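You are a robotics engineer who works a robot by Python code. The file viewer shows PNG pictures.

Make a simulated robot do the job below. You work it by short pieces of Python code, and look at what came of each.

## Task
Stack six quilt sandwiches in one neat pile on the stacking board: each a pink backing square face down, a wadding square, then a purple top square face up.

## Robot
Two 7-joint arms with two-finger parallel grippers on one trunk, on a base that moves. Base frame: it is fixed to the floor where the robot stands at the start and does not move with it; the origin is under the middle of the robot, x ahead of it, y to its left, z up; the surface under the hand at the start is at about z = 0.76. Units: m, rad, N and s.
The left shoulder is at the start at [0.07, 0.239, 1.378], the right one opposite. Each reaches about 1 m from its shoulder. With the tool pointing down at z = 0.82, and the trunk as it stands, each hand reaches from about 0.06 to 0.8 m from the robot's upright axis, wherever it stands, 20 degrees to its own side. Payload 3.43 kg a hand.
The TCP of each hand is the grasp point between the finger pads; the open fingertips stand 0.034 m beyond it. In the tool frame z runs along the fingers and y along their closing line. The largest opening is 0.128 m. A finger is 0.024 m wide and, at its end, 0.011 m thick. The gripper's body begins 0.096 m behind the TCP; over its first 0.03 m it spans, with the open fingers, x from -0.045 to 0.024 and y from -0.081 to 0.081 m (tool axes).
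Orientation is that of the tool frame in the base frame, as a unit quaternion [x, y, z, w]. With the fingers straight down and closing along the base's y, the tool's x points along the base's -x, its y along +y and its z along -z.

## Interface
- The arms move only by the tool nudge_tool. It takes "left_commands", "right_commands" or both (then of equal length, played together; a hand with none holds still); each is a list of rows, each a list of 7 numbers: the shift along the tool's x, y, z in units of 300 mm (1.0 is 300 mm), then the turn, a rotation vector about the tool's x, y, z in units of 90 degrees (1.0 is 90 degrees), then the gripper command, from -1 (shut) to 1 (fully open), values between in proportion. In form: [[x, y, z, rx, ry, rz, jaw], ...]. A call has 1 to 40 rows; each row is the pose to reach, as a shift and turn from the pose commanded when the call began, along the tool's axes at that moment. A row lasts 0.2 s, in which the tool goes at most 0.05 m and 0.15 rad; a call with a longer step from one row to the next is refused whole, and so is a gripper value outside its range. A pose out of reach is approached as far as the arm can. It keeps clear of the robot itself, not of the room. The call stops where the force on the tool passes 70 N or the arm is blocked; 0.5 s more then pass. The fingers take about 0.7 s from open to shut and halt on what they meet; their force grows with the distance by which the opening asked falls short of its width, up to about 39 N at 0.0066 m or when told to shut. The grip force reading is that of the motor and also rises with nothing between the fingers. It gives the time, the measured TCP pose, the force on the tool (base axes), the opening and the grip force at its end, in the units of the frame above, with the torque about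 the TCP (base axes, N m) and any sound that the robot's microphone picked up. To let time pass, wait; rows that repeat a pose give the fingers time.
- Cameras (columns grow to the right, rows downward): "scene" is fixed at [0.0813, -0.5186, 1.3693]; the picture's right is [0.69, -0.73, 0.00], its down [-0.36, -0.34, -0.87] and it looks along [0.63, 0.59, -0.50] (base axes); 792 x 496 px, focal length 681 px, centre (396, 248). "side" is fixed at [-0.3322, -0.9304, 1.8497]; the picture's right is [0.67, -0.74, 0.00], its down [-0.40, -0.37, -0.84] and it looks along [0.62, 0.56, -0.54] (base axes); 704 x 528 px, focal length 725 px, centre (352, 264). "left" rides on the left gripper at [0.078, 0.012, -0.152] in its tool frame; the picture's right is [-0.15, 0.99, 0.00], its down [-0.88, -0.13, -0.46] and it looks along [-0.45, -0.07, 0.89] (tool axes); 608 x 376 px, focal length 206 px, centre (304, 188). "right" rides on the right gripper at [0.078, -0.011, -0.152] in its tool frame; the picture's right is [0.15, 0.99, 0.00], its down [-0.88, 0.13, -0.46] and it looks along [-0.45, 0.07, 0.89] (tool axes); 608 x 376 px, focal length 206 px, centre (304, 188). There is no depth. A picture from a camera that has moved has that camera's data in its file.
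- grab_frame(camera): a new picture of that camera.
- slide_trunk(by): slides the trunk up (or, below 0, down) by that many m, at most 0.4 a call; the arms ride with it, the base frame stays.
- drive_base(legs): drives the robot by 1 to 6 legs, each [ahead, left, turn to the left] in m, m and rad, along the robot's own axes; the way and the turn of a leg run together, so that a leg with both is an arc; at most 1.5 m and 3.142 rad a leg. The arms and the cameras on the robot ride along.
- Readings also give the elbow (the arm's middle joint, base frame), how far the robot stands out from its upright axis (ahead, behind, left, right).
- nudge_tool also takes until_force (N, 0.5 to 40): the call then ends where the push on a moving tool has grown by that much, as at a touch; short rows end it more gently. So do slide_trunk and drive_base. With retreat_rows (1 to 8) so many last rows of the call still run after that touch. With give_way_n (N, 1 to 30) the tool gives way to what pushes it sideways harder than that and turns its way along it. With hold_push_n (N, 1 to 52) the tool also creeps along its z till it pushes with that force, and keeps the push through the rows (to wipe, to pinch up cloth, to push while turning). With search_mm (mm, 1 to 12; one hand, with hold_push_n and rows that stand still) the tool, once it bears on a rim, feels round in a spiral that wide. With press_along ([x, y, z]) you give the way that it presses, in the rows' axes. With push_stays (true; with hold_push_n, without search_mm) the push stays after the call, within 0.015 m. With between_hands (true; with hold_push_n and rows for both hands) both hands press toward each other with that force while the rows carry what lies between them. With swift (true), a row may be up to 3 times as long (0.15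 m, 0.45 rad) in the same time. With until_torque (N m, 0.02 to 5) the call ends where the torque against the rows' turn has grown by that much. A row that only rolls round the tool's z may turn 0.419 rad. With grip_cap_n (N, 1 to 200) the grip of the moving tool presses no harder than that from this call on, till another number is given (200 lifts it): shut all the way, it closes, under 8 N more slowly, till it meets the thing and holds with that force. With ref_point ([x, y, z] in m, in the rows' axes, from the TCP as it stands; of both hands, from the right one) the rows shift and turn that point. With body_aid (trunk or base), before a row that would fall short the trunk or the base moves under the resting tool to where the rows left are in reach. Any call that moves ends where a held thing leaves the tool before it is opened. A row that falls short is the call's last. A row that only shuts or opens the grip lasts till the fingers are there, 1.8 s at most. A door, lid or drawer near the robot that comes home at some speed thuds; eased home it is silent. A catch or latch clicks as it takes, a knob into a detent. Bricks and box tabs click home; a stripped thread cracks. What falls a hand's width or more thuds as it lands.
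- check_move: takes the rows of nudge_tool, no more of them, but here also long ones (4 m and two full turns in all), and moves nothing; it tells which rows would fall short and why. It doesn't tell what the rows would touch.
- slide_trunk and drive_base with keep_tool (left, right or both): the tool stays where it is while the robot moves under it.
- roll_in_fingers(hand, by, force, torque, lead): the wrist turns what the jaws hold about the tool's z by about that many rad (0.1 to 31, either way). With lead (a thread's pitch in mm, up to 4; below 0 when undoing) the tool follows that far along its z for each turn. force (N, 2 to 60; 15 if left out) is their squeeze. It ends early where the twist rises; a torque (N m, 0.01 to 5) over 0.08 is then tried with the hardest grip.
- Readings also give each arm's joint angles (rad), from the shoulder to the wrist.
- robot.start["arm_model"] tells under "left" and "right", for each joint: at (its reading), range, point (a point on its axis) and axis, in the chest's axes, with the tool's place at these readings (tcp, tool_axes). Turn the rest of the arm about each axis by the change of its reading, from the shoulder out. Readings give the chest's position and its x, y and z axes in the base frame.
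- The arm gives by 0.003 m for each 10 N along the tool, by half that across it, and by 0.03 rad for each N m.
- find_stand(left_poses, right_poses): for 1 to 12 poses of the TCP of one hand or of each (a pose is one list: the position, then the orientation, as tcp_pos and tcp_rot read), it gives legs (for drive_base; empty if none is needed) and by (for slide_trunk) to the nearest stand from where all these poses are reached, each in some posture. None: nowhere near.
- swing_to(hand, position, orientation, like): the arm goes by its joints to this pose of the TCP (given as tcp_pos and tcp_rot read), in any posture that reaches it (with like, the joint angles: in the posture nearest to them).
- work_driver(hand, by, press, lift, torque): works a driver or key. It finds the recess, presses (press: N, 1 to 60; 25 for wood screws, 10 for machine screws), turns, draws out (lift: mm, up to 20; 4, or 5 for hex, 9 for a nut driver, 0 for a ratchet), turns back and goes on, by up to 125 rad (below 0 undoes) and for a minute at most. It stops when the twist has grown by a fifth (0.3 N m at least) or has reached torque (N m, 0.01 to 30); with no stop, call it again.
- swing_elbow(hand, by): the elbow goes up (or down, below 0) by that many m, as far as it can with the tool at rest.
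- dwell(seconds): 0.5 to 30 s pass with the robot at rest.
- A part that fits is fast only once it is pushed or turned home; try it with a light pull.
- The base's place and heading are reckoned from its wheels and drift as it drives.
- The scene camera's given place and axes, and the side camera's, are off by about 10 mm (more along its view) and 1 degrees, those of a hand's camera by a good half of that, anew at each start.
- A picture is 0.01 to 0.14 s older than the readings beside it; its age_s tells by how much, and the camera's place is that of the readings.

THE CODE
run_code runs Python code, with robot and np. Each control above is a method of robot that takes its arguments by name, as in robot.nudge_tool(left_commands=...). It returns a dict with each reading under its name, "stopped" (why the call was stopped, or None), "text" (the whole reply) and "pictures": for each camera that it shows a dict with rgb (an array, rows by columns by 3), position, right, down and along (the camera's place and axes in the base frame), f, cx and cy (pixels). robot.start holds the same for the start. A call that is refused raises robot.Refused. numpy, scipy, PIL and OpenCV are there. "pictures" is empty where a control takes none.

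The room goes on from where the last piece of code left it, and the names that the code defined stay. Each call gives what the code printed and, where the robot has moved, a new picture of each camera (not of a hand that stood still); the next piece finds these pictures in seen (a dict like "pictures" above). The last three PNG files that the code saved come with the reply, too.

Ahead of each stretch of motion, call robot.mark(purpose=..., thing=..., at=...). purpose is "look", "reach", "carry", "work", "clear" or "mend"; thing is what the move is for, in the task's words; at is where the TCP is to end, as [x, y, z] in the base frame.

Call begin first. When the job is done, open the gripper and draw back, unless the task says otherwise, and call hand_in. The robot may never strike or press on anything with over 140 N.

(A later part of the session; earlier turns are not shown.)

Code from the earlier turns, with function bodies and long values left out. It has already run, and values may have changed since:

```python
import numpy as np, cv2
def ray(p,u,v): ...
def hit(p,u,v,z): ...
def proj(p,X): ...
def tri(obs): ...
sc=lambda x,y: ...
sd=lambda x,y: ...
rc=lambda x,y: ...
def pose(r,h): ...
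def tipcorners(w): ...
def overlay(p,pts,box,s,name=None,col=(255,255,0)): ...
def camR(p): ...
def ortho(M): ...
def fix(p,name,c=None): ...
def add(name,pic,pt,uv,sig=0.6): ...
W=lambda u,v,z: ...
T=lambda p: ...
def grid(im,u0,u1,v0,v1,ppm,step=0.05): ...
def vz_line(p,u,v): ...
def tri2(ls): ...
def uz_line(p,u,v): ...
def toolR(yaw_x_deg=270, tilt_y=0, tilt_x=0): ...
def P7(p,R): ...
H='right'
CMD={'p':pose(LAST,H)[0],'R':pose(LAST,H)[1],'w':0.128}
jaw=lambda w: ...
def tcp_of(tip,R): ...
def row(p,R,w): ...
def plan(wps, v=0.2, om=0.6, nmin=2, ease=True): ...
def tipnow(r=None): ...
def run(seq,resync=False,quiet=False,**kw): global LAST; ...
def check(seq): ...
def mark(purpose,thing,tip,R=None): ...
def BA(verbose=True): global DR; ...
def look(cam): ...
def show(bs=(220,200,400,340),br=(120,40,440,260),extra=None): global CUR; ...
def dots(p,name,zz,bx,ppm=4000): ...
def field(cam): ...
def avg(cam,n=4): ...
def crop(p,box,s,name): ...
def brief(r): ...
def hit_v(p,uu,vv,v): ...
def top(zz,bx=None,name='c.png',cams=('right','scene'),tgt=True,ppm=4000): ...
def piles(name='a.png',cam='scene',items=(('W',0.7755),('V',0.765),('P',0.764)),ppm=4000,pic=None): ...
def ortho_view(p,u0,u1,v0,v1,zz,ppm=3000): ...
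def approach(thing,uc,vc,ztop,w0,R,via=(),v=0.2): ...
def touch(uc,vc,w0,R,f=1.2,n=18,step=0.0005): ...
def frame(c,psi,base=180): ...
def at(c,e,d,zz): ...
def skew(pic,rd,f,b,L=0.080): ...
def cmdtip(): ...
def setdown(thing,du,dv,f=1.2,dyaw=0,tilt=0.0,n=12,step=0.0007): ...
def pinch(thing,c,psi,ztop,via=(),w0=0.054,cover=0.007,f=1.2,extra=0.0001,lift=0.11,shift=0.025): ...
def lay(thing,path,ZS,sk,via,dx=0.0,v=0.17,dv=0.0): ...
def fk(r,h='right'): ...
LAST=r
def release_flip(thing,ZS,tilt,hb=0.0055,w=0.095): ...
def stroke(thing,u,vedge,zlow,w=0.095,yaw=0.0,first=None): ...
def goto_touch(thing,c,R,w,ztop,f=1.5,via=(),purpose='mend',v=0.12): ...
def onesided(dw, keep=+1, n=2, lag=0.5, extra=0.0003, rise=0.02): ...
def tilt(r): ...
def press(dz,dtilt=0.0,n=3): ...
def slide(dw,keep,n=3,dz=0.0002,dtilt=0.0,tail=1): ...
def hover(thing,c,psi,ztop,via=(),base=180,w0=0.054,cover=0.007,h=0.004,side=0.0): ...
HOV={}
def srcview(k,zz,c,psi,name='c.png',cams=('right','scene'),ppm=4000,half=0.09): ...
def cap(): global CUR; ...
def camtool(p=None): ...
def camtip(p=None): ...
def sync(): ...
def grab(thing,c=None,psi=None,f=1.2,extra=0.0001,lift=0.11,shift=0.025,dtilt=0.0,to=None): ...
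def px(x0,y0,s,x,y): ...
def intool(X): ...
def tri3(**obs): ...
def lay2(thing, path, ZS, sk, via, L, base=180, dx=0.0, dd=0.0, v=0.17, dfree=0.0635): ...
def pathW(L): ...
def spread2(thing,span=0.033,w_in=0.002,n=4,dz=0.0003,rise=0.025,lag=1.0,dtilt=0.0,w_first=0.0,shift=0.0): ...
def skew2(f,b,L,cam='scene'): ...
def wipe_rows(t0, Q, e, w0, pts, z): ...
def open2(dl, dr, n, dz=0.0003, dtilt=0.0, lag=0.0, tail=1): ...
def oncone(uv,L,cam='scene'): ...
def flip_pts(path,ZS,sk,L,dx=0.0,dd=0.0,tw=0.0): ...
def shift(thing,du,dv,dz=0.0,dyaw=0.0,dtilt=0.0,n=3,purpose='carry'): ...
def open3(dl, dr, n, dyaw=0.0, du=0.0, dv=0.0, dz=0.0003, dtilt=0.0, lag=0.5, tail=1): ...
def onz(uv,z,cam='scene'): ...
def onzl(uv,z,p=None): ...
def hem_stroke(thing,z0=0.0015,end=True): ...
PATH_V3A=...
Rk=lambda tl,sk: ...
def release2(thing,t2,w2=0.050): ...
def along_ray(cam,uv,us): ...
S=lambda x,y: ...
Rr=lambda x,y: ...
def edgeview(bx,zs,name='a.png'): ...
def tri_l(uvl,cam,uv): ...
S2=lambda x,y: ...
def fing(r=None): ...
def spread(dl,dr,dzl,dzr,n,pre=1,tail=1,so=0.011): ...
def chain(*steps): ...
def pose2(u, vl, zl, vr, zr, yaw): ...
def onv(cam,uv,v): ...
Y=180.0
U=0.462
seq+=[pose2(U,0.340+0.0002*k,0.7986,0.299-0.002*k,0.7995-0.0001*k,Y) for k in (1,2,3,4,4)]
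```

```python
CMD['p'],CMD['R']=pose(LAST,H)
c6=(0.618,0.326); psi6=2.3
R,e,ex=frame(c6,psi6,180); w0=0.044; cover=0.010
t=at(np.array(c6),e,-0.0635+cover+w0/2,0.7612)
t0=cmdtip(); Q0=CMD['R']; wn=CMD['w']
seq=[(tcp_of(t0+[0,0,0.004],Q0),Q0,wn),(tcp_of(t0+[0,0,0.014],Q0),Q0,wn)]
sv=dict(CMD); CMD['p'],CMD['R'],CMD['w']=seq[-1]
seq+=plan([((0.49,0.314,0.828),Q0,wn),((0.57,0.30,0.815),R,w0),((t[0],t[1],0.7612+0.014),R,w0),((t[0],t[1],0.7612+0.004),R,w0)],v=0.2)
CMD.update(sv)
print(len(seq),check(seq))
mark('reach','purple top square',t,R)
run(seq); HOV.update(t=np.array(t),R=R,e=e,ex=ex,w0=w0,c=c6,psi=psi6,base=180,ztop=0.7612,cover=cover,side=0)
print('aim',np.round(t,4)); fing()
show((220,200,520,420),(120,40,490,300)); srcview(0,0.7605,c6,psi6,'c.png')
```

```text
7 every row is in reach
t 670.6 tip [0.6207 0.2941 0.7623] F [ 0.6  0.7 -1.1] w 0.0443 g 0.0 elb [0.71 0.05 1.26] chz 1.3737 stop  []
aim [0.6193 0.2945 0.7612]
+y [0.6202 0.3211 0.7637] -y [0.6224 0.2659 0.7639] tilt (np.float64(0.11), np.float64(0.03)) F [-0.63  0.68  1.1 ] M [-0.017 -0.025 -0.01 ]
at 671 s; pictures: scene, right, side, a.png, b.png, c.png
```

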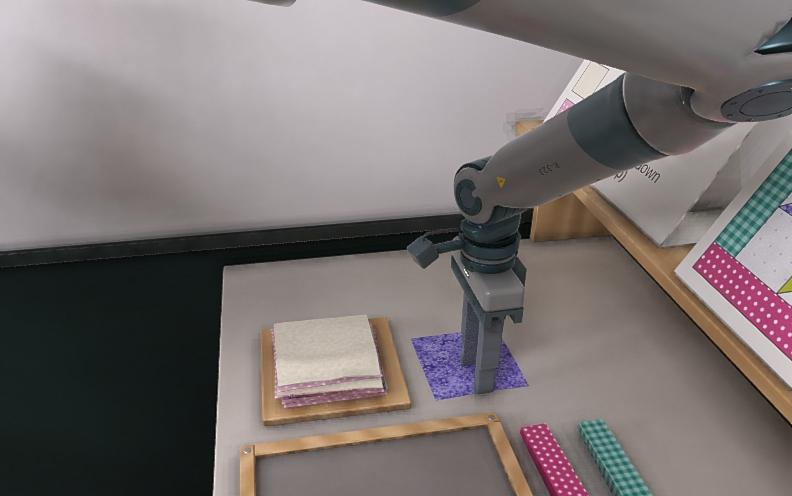

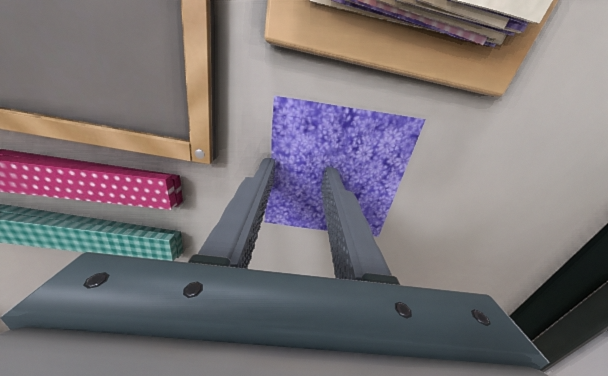

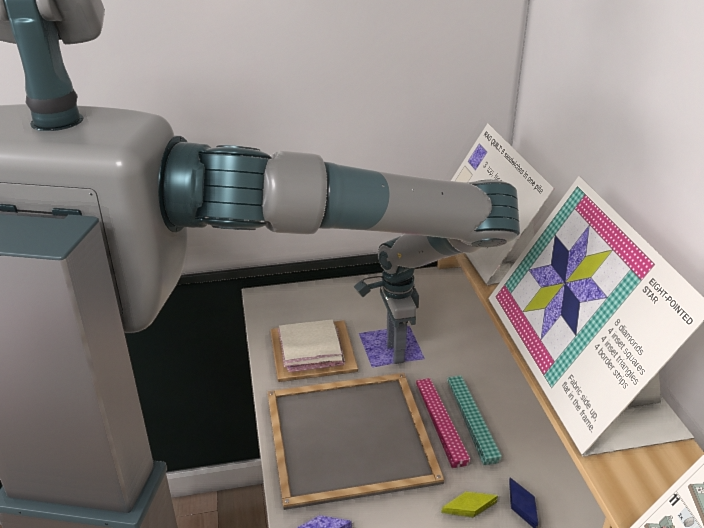

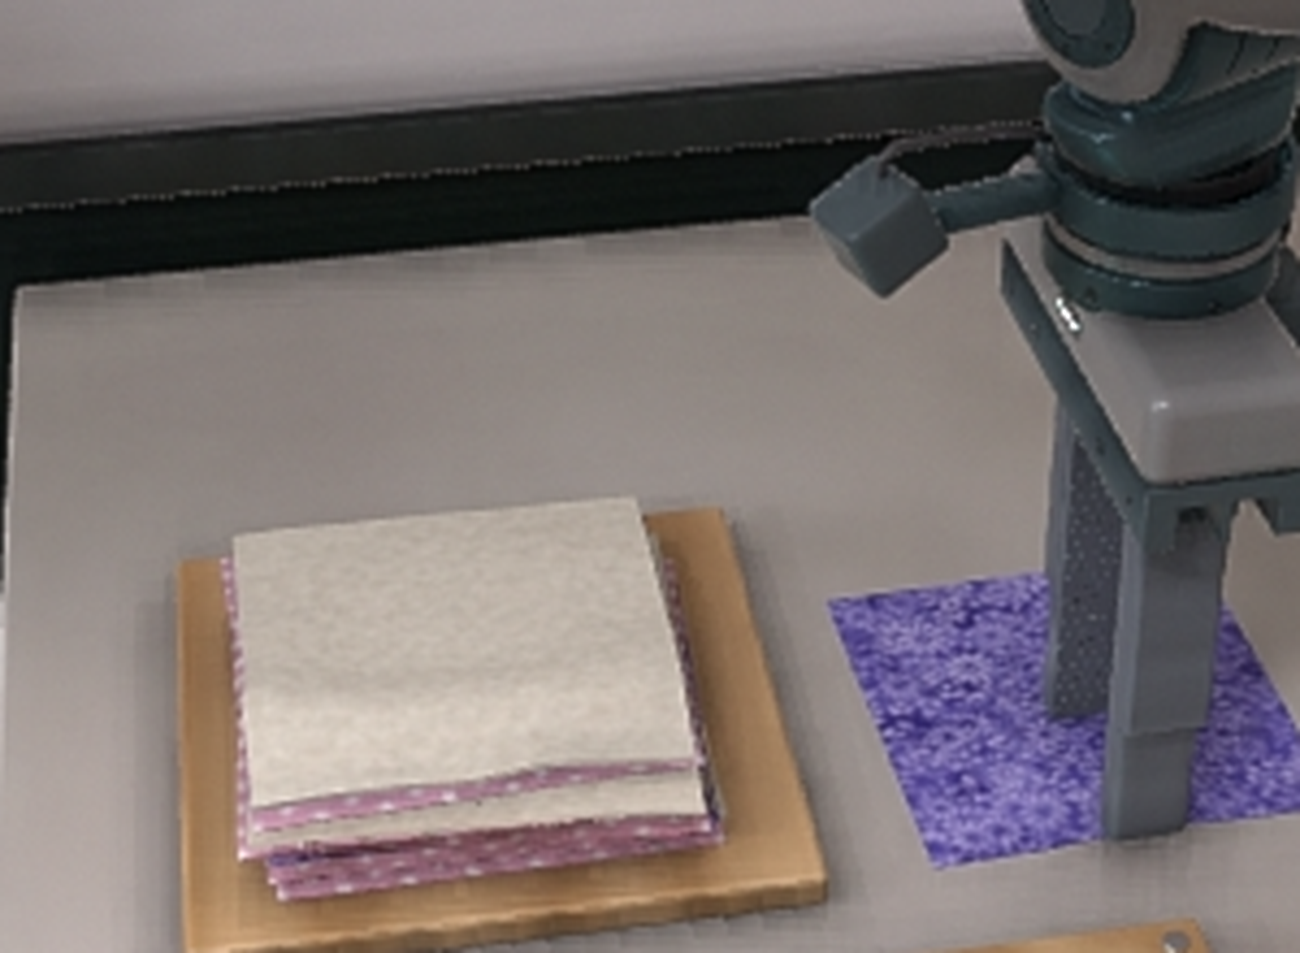

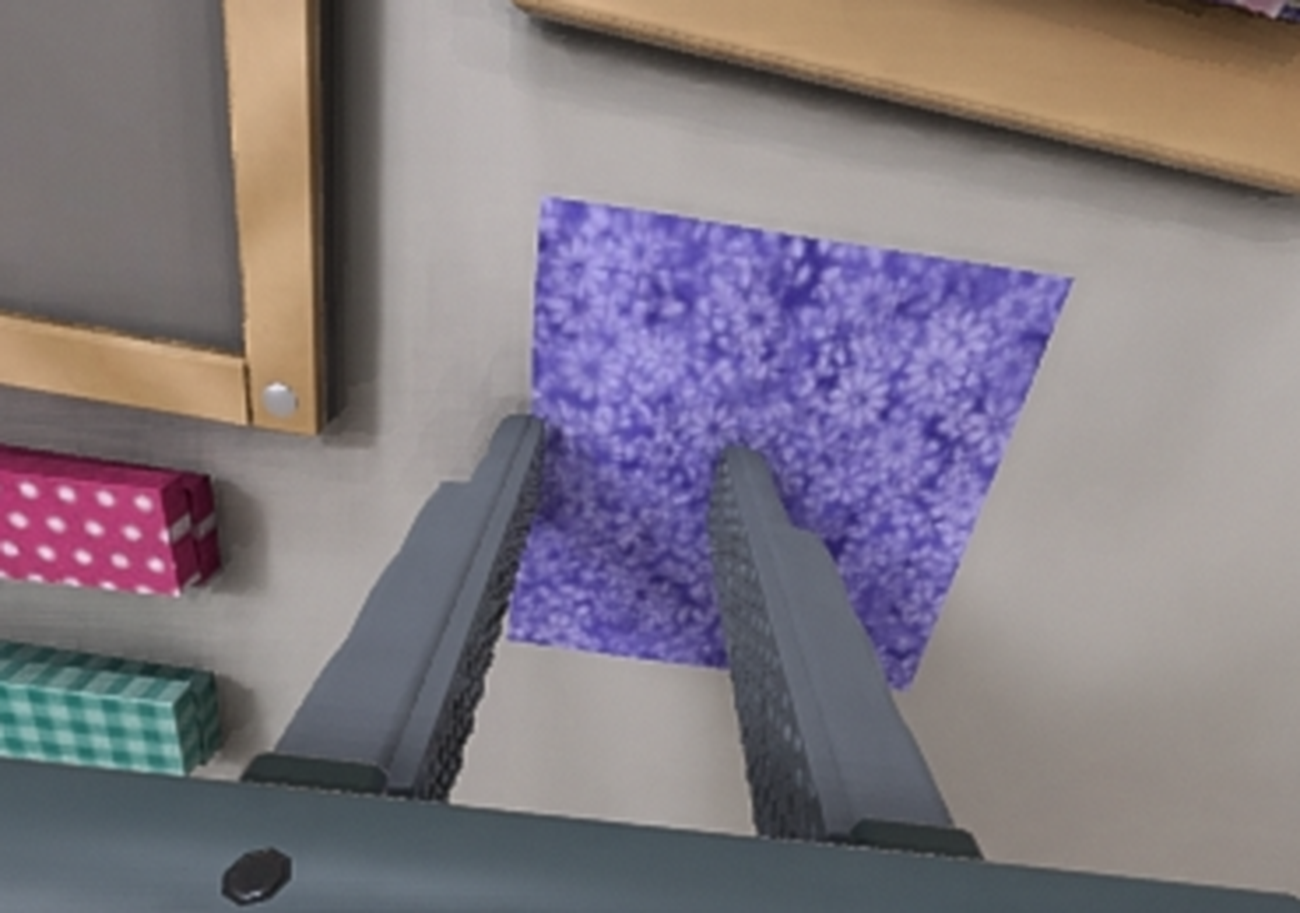

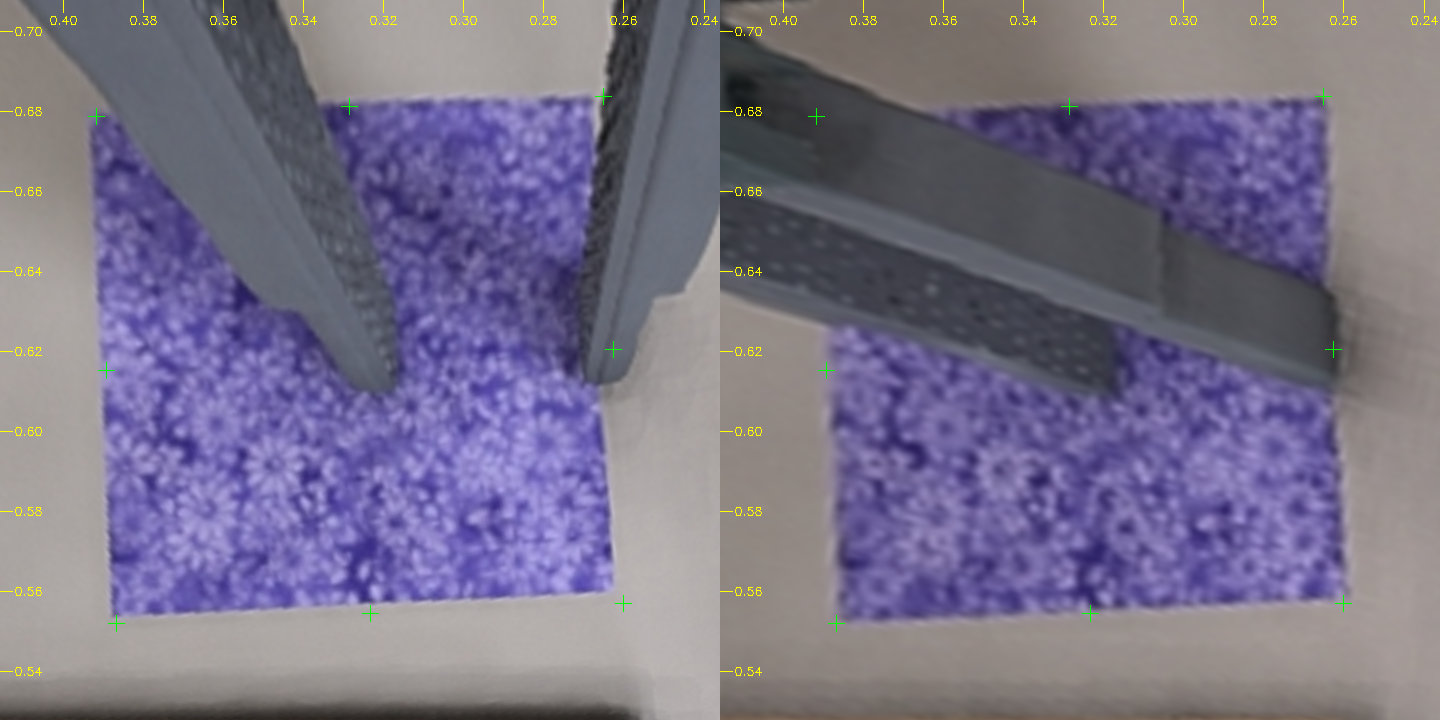

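```python
t0=cmdtip(); Q=CMD['R']; print(t0)
tg=np.array([t0[0],t0[1]+0.0042,0.7590])
mark('reach','purple top square',tg,Q)
seq=[(tcp_of(np.array([t0[0],t0[1]+dv,zz]),Q),Q,0.044) for dv,zz in ((0.003,0.7648),(0.0042,0.7635),(0.0042,0.7618),(0.0042,0.7603),(0.0042,0.7590))]
r=run(seq); fing()
cap(); srcview(0,0.7605,c6,psi6,'c.png')
```

```text
[0.61926415 0.29452538 0.7652    ]
t 671.9 tip [0.6201 0.2986 0.7614] F [-1.08 -2.56  9.9 ] w 0.0442 g 0.1 elb [0.7  0.06 1.25] chz 1.3735 stop  []
+y [0.6193 0.3266 0.7608] -y [0.6214 0.2714 0.7608] tilt (np.float64(-0.0), np.float64(-0.0)) F [ 1.18 -2.52 -9.9 ] M [0.018 0.061 0.01 ]
at 672 s; pictures: scene, right, side, c.png
```

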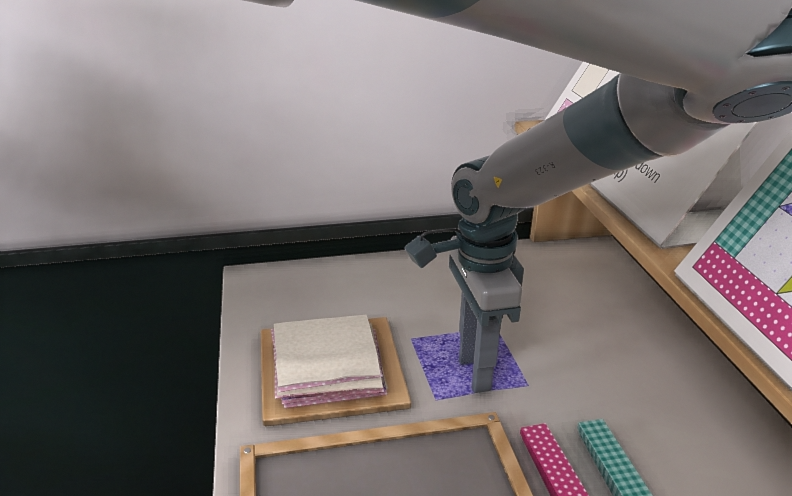

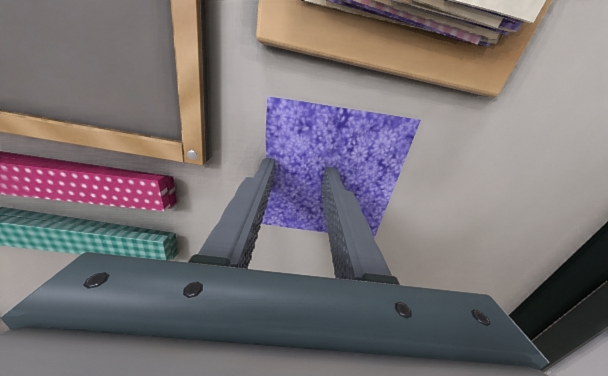

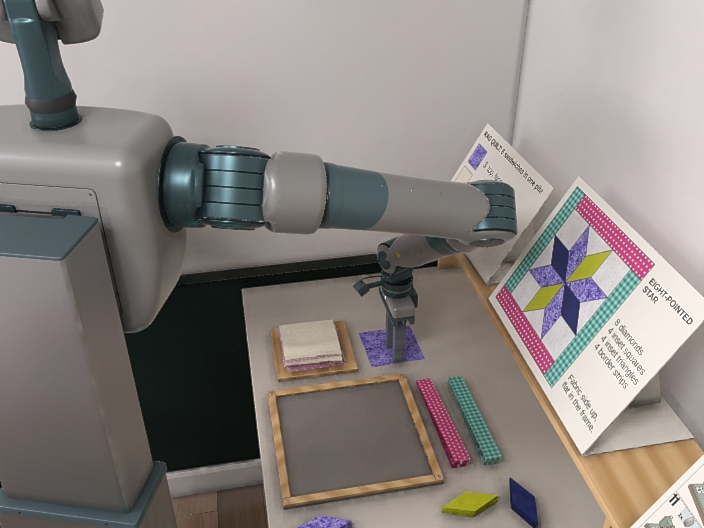

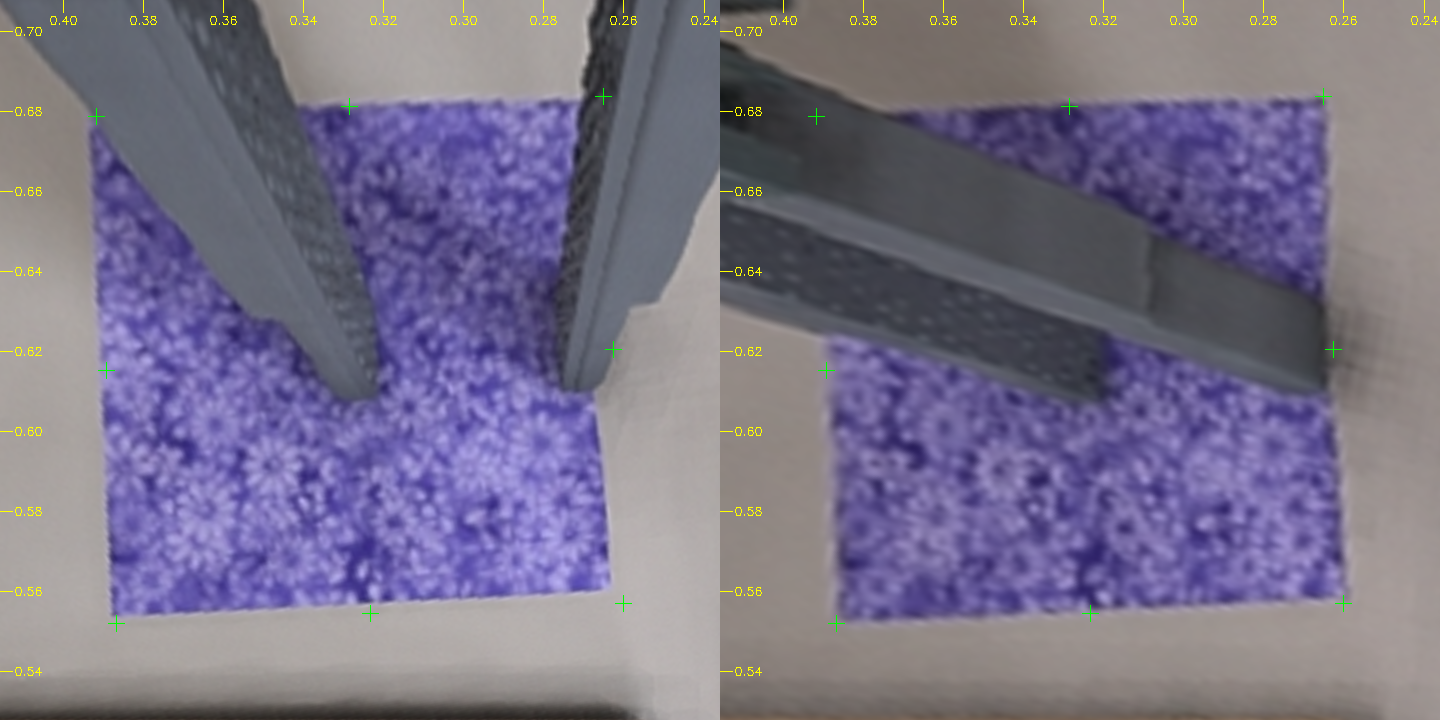

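```python
t0=cmdtip(); Q=CMD['R']
mark('work','purple top square',t0,Q)
r=run([(tcp_of(t0,Q),Q,w) for w in (0.038,0.032,0.026)]); fing()
show((380,300,560,420),(200,60,450,270)); srcview(0,0.7605,c6,psi6,'c.png')
```

```text
t 673.0 tip [0.6201 0.2993 0.7609] F [-0.56  0.08  9.4 ] w 0.0247 g 1.1 elb [0.7  0.05 1.25] chz 1.3733 stop  []
+y [0.6205 0.3166 0.7617] -y [0.6219 0.281  0.7616] tilt (np.float64(-0.22), np.float64(-0.07)) F [ 0.57  0.14 -9.4 ] M [0.02  0.011 0.04 ]
at 673 s; pictures: scene, right, side, a.png, b.png, c.png
```

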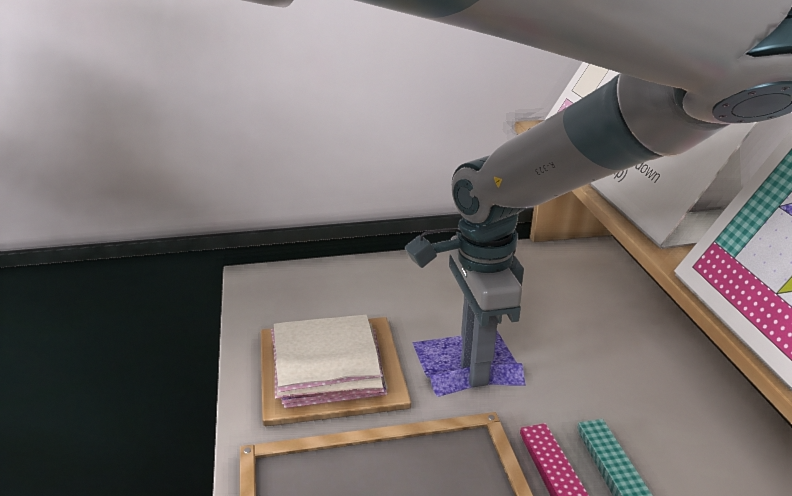

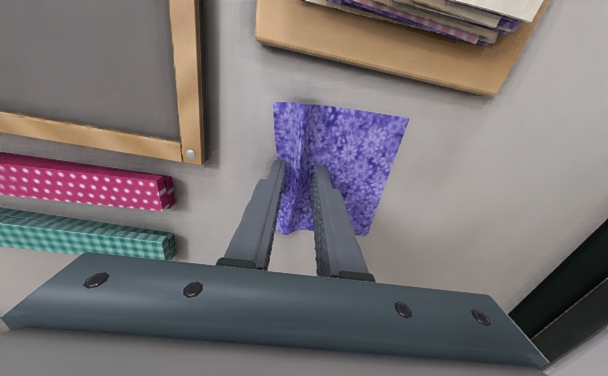

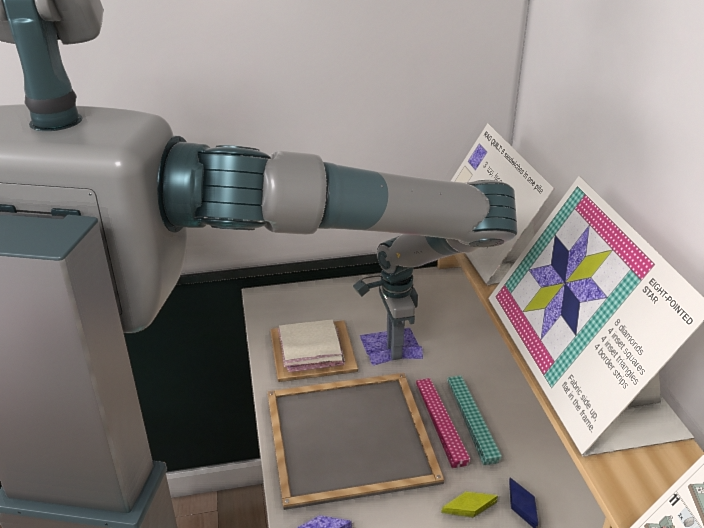

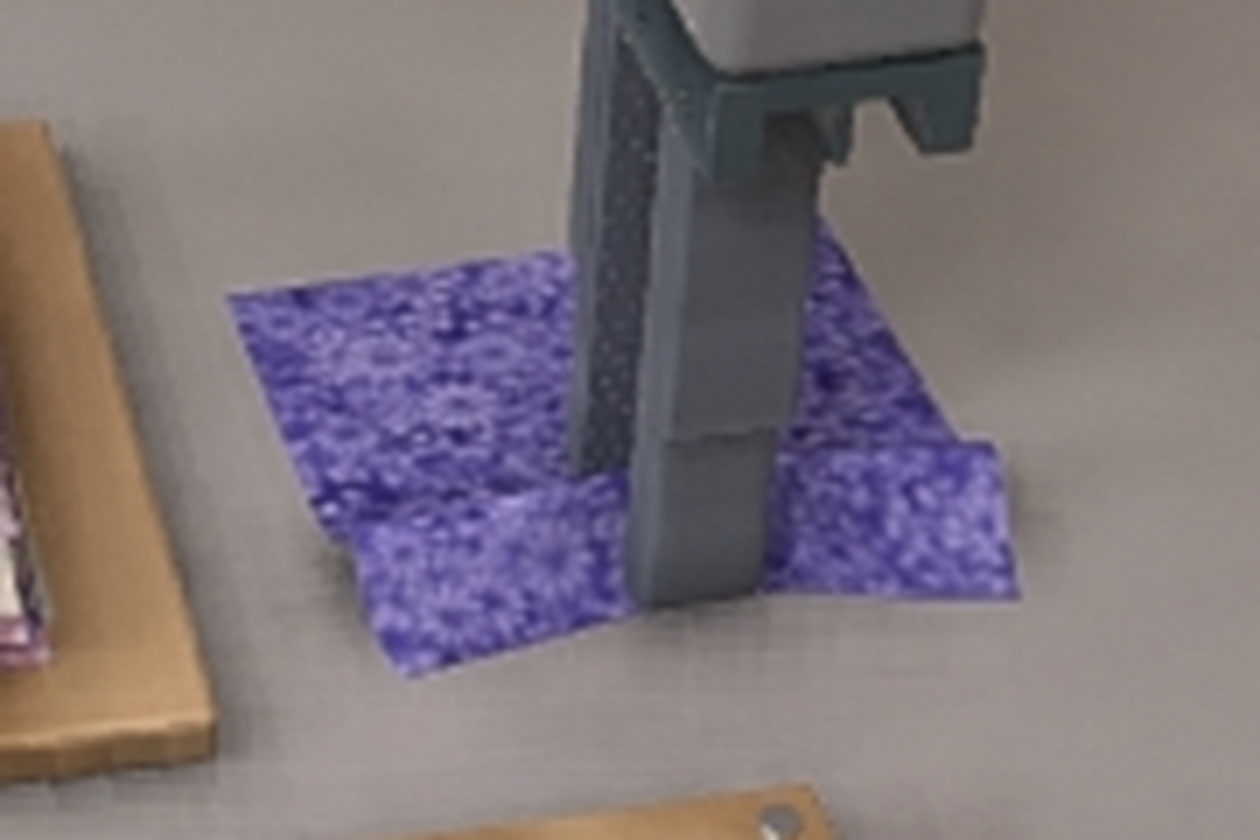

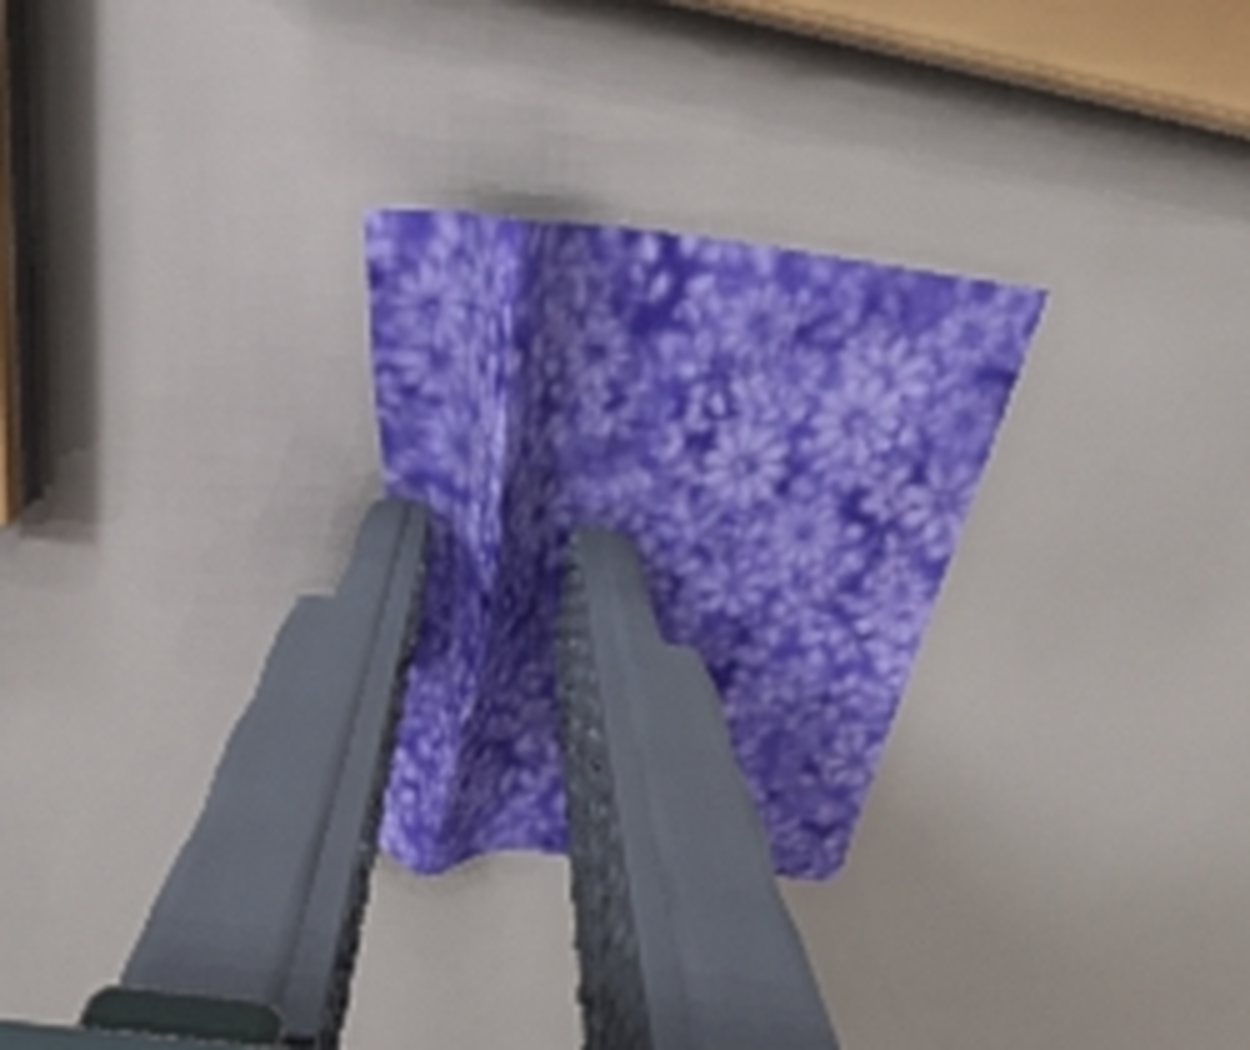

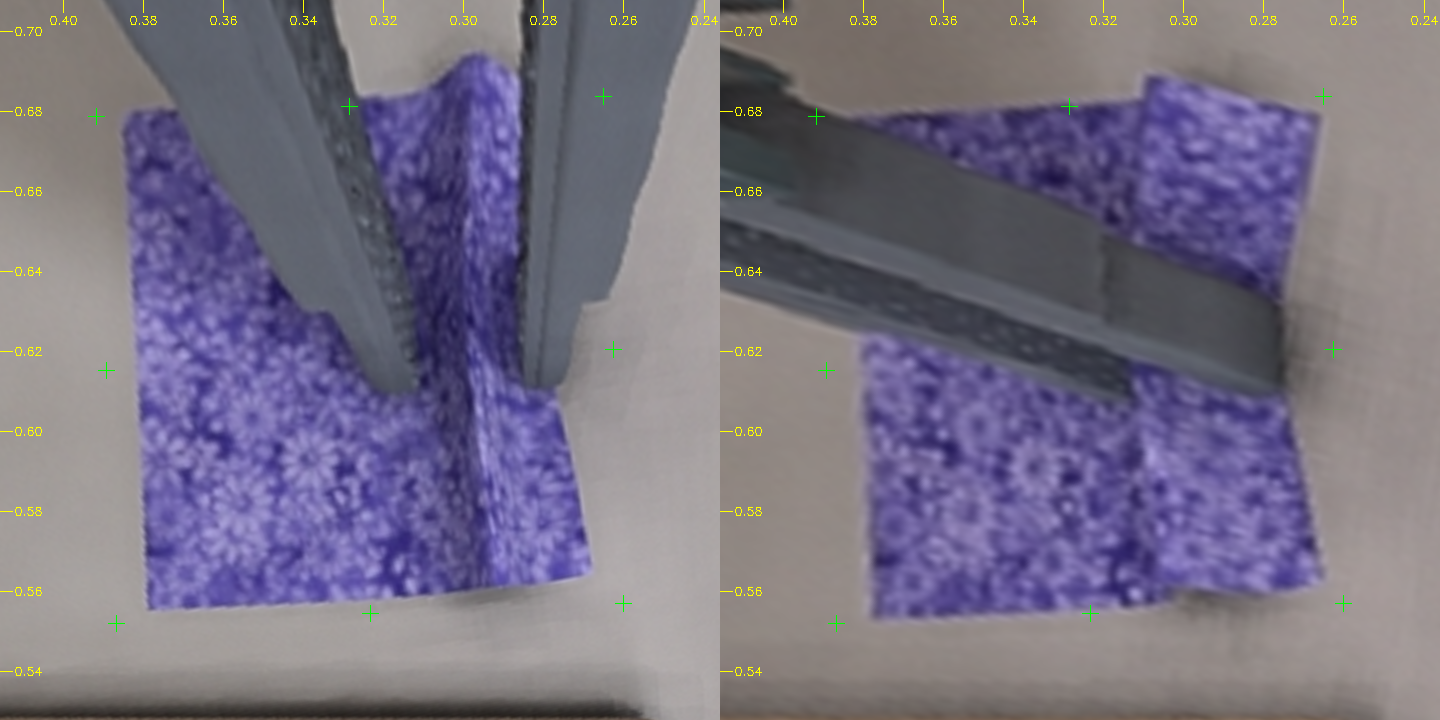

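```python
t0=cmdtip(); Q=CMD['R']
mark('work','purple top square',t0+[0,0,0.0028],Q)
r=run([(tcp_of(t0+[0,0,dz],Q),Q,w) for dz,w in ((0.0012,0.021),(0.0024,0.014),(0.0028,0.007),(0.0028,0.0))]); fing()
show((380,300,560,420),(200,60,450,270)); srcview(0,0.7605,c6,psi6,'c.png')
```

```text
t 674.3 tip [0.6199 0.2995 0.7618] F [0.68 0.26 2.9 ] w 0.002 g 38.8 elb [0.7  0.05 1.25] chz 1.3741 stop  []
+y [0.6204 0.3047 0.7617] -y [0.6209 0.2917 0.7617] tilt (np.float64(-0.08), np.float64(-0.14)) F [-0.68  0.24 -2.9 ] M [ 0.005 -0.028  0.02 ]
at 674 s; pictures: scene, right, side, a.png, b.png, c.png
```

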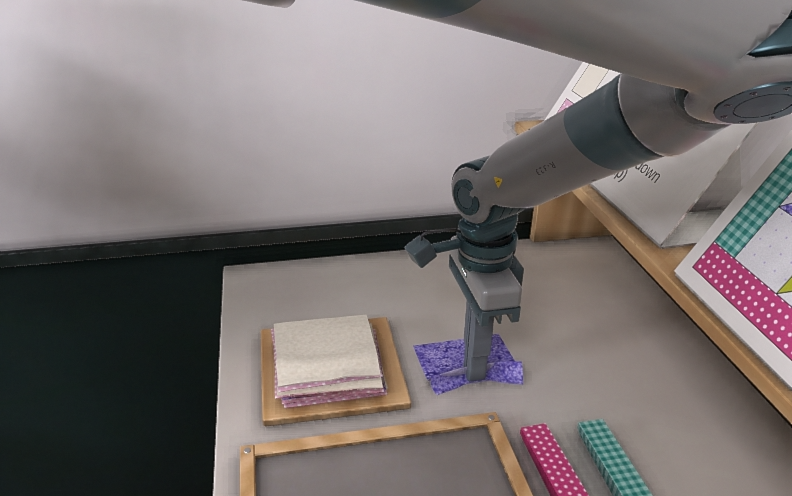

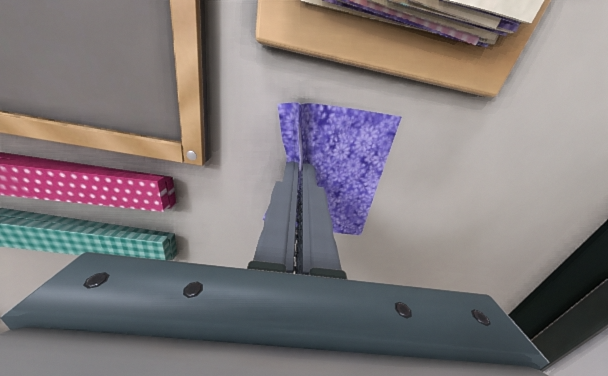

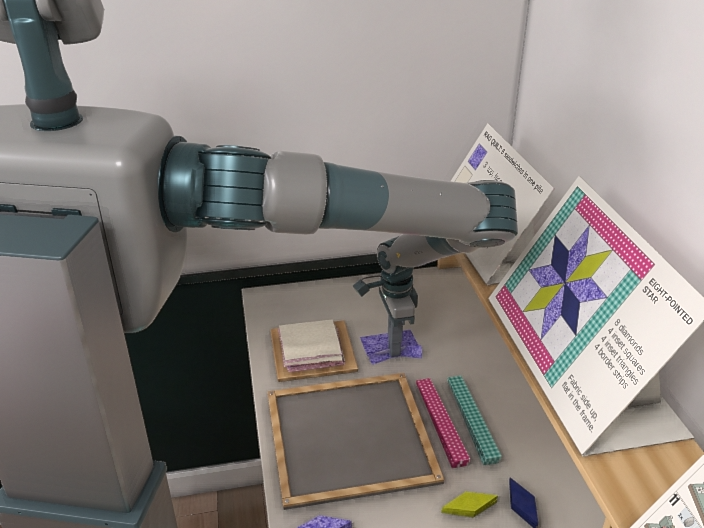

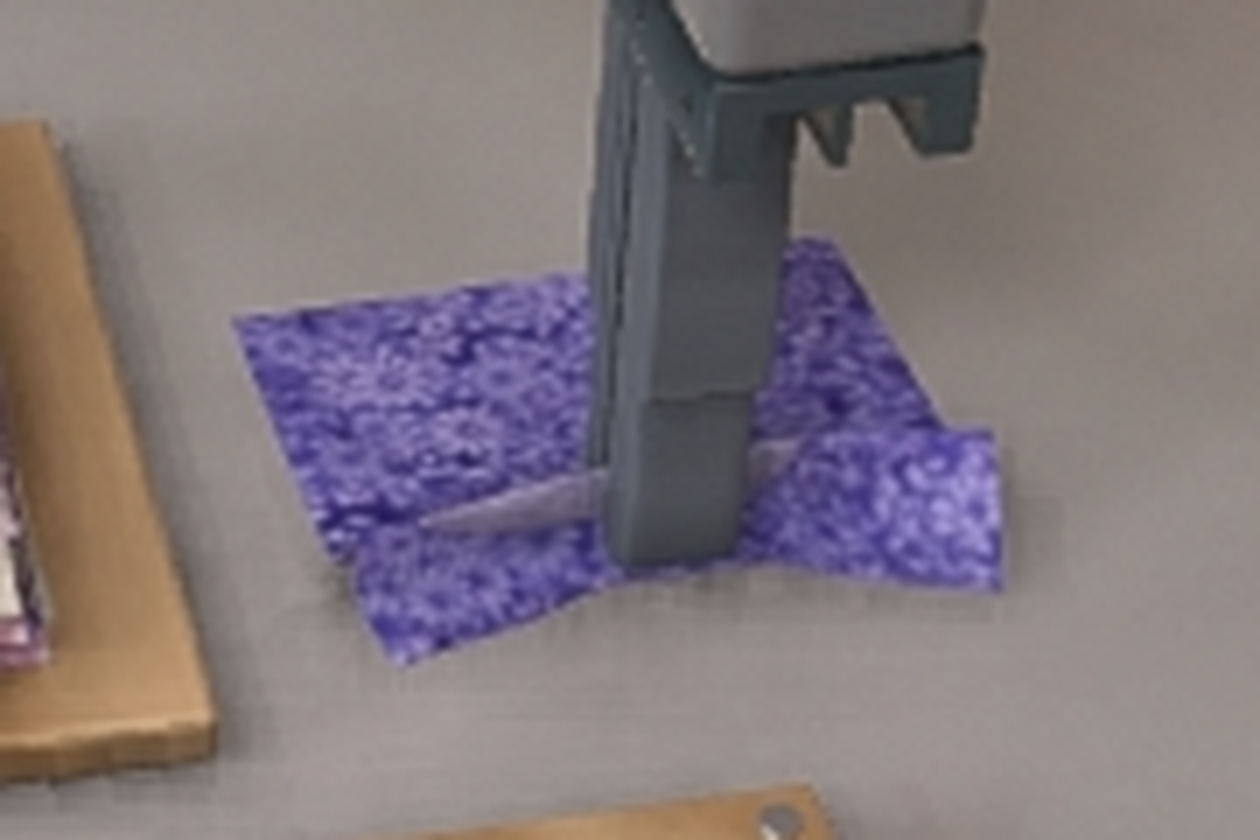

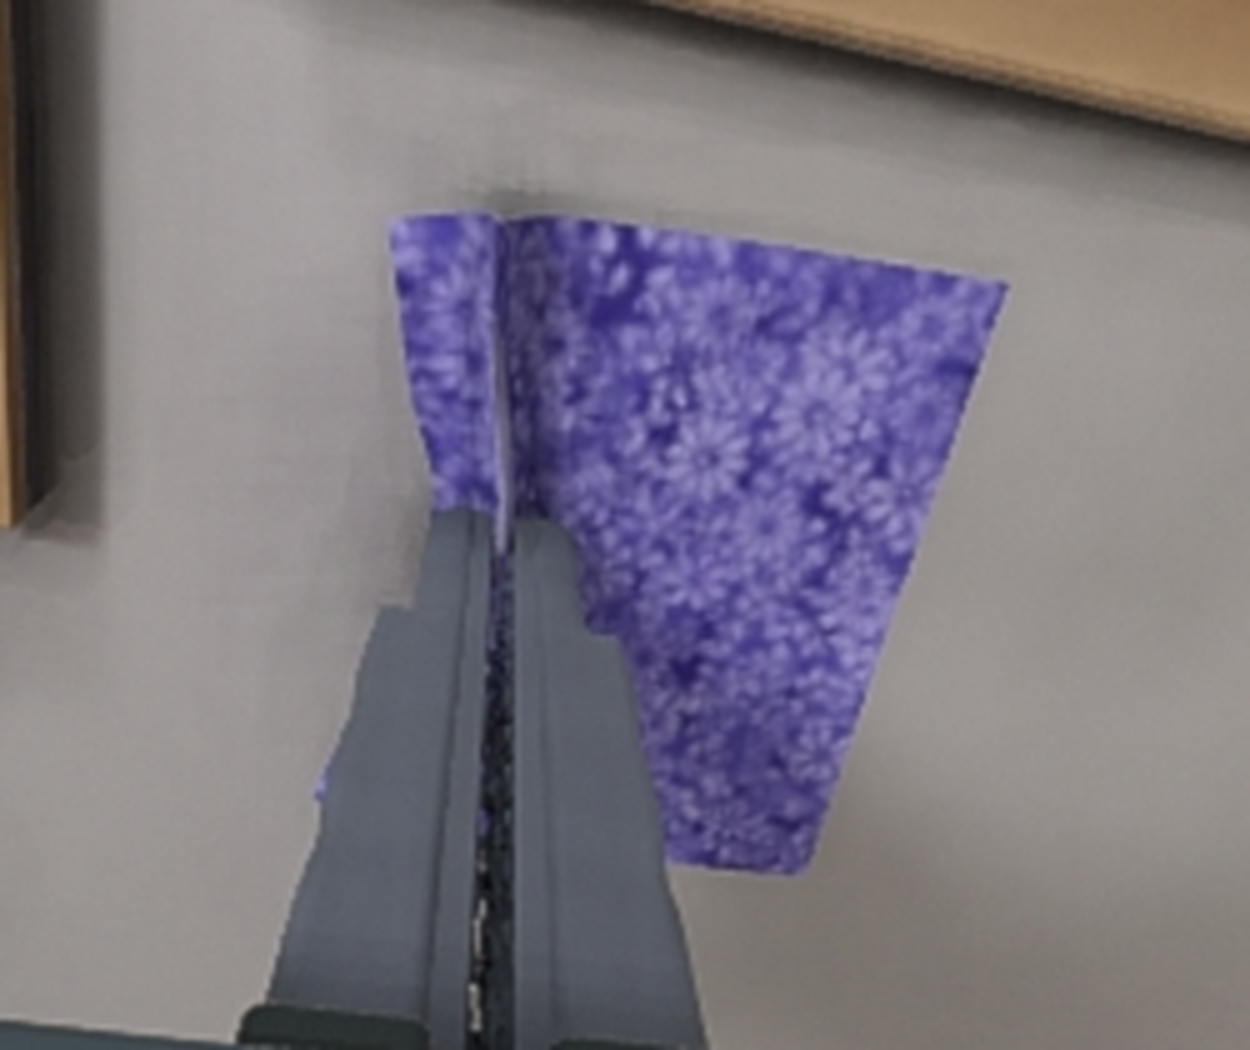

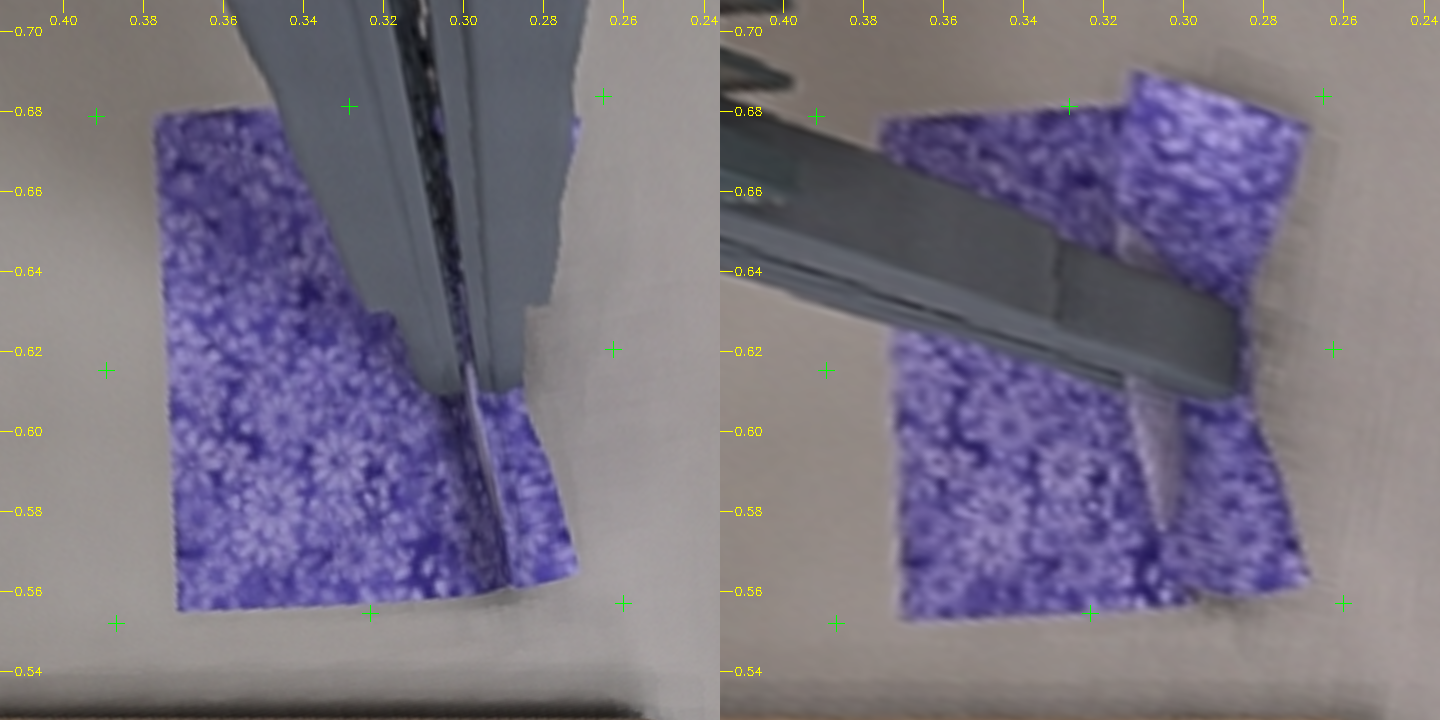

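```python
UC,VC,PSI=0.4305,0.3370,0.0; ZS=0.8015; L6=0.0755
sync(); t0=cmdtip(); Q0=CMD['R']; Q=toolR(180)
tg=(UC,VC+0.068,ZS+0.104)
seq=plan([((t0[0],t0[1]+0.004,0.797),Q0,0.0),((0.607,0.322,0.868),Q0,0.0),((0.53,0.372,0.910),Q,0.0),(tg,Q,0.0)],v=0.17)
print(len(seq),check(seq))
mark('carry','purple top square',tg,Q)
r=run(seq); print(camtip().round(4))
show((220,180,440,420),(170,50,450,270))
CUR['left']=avg('left'); crop(CUR['left'],(0,100,120,260),7,'c.png')
```

```text
10 every row is in reach
t 677.0 tip [0.4294 0.4048 0.905 ] F [-0.74 -0.18  0.6 ] w 0.002 g 38.7 elb [0.67 0.19 1.28] chz 1.3733 stop  []
[0.4287 0.4038 0.9046]
at 677 s; pictures: scene, right, side, a.png, b.png, c.png
```

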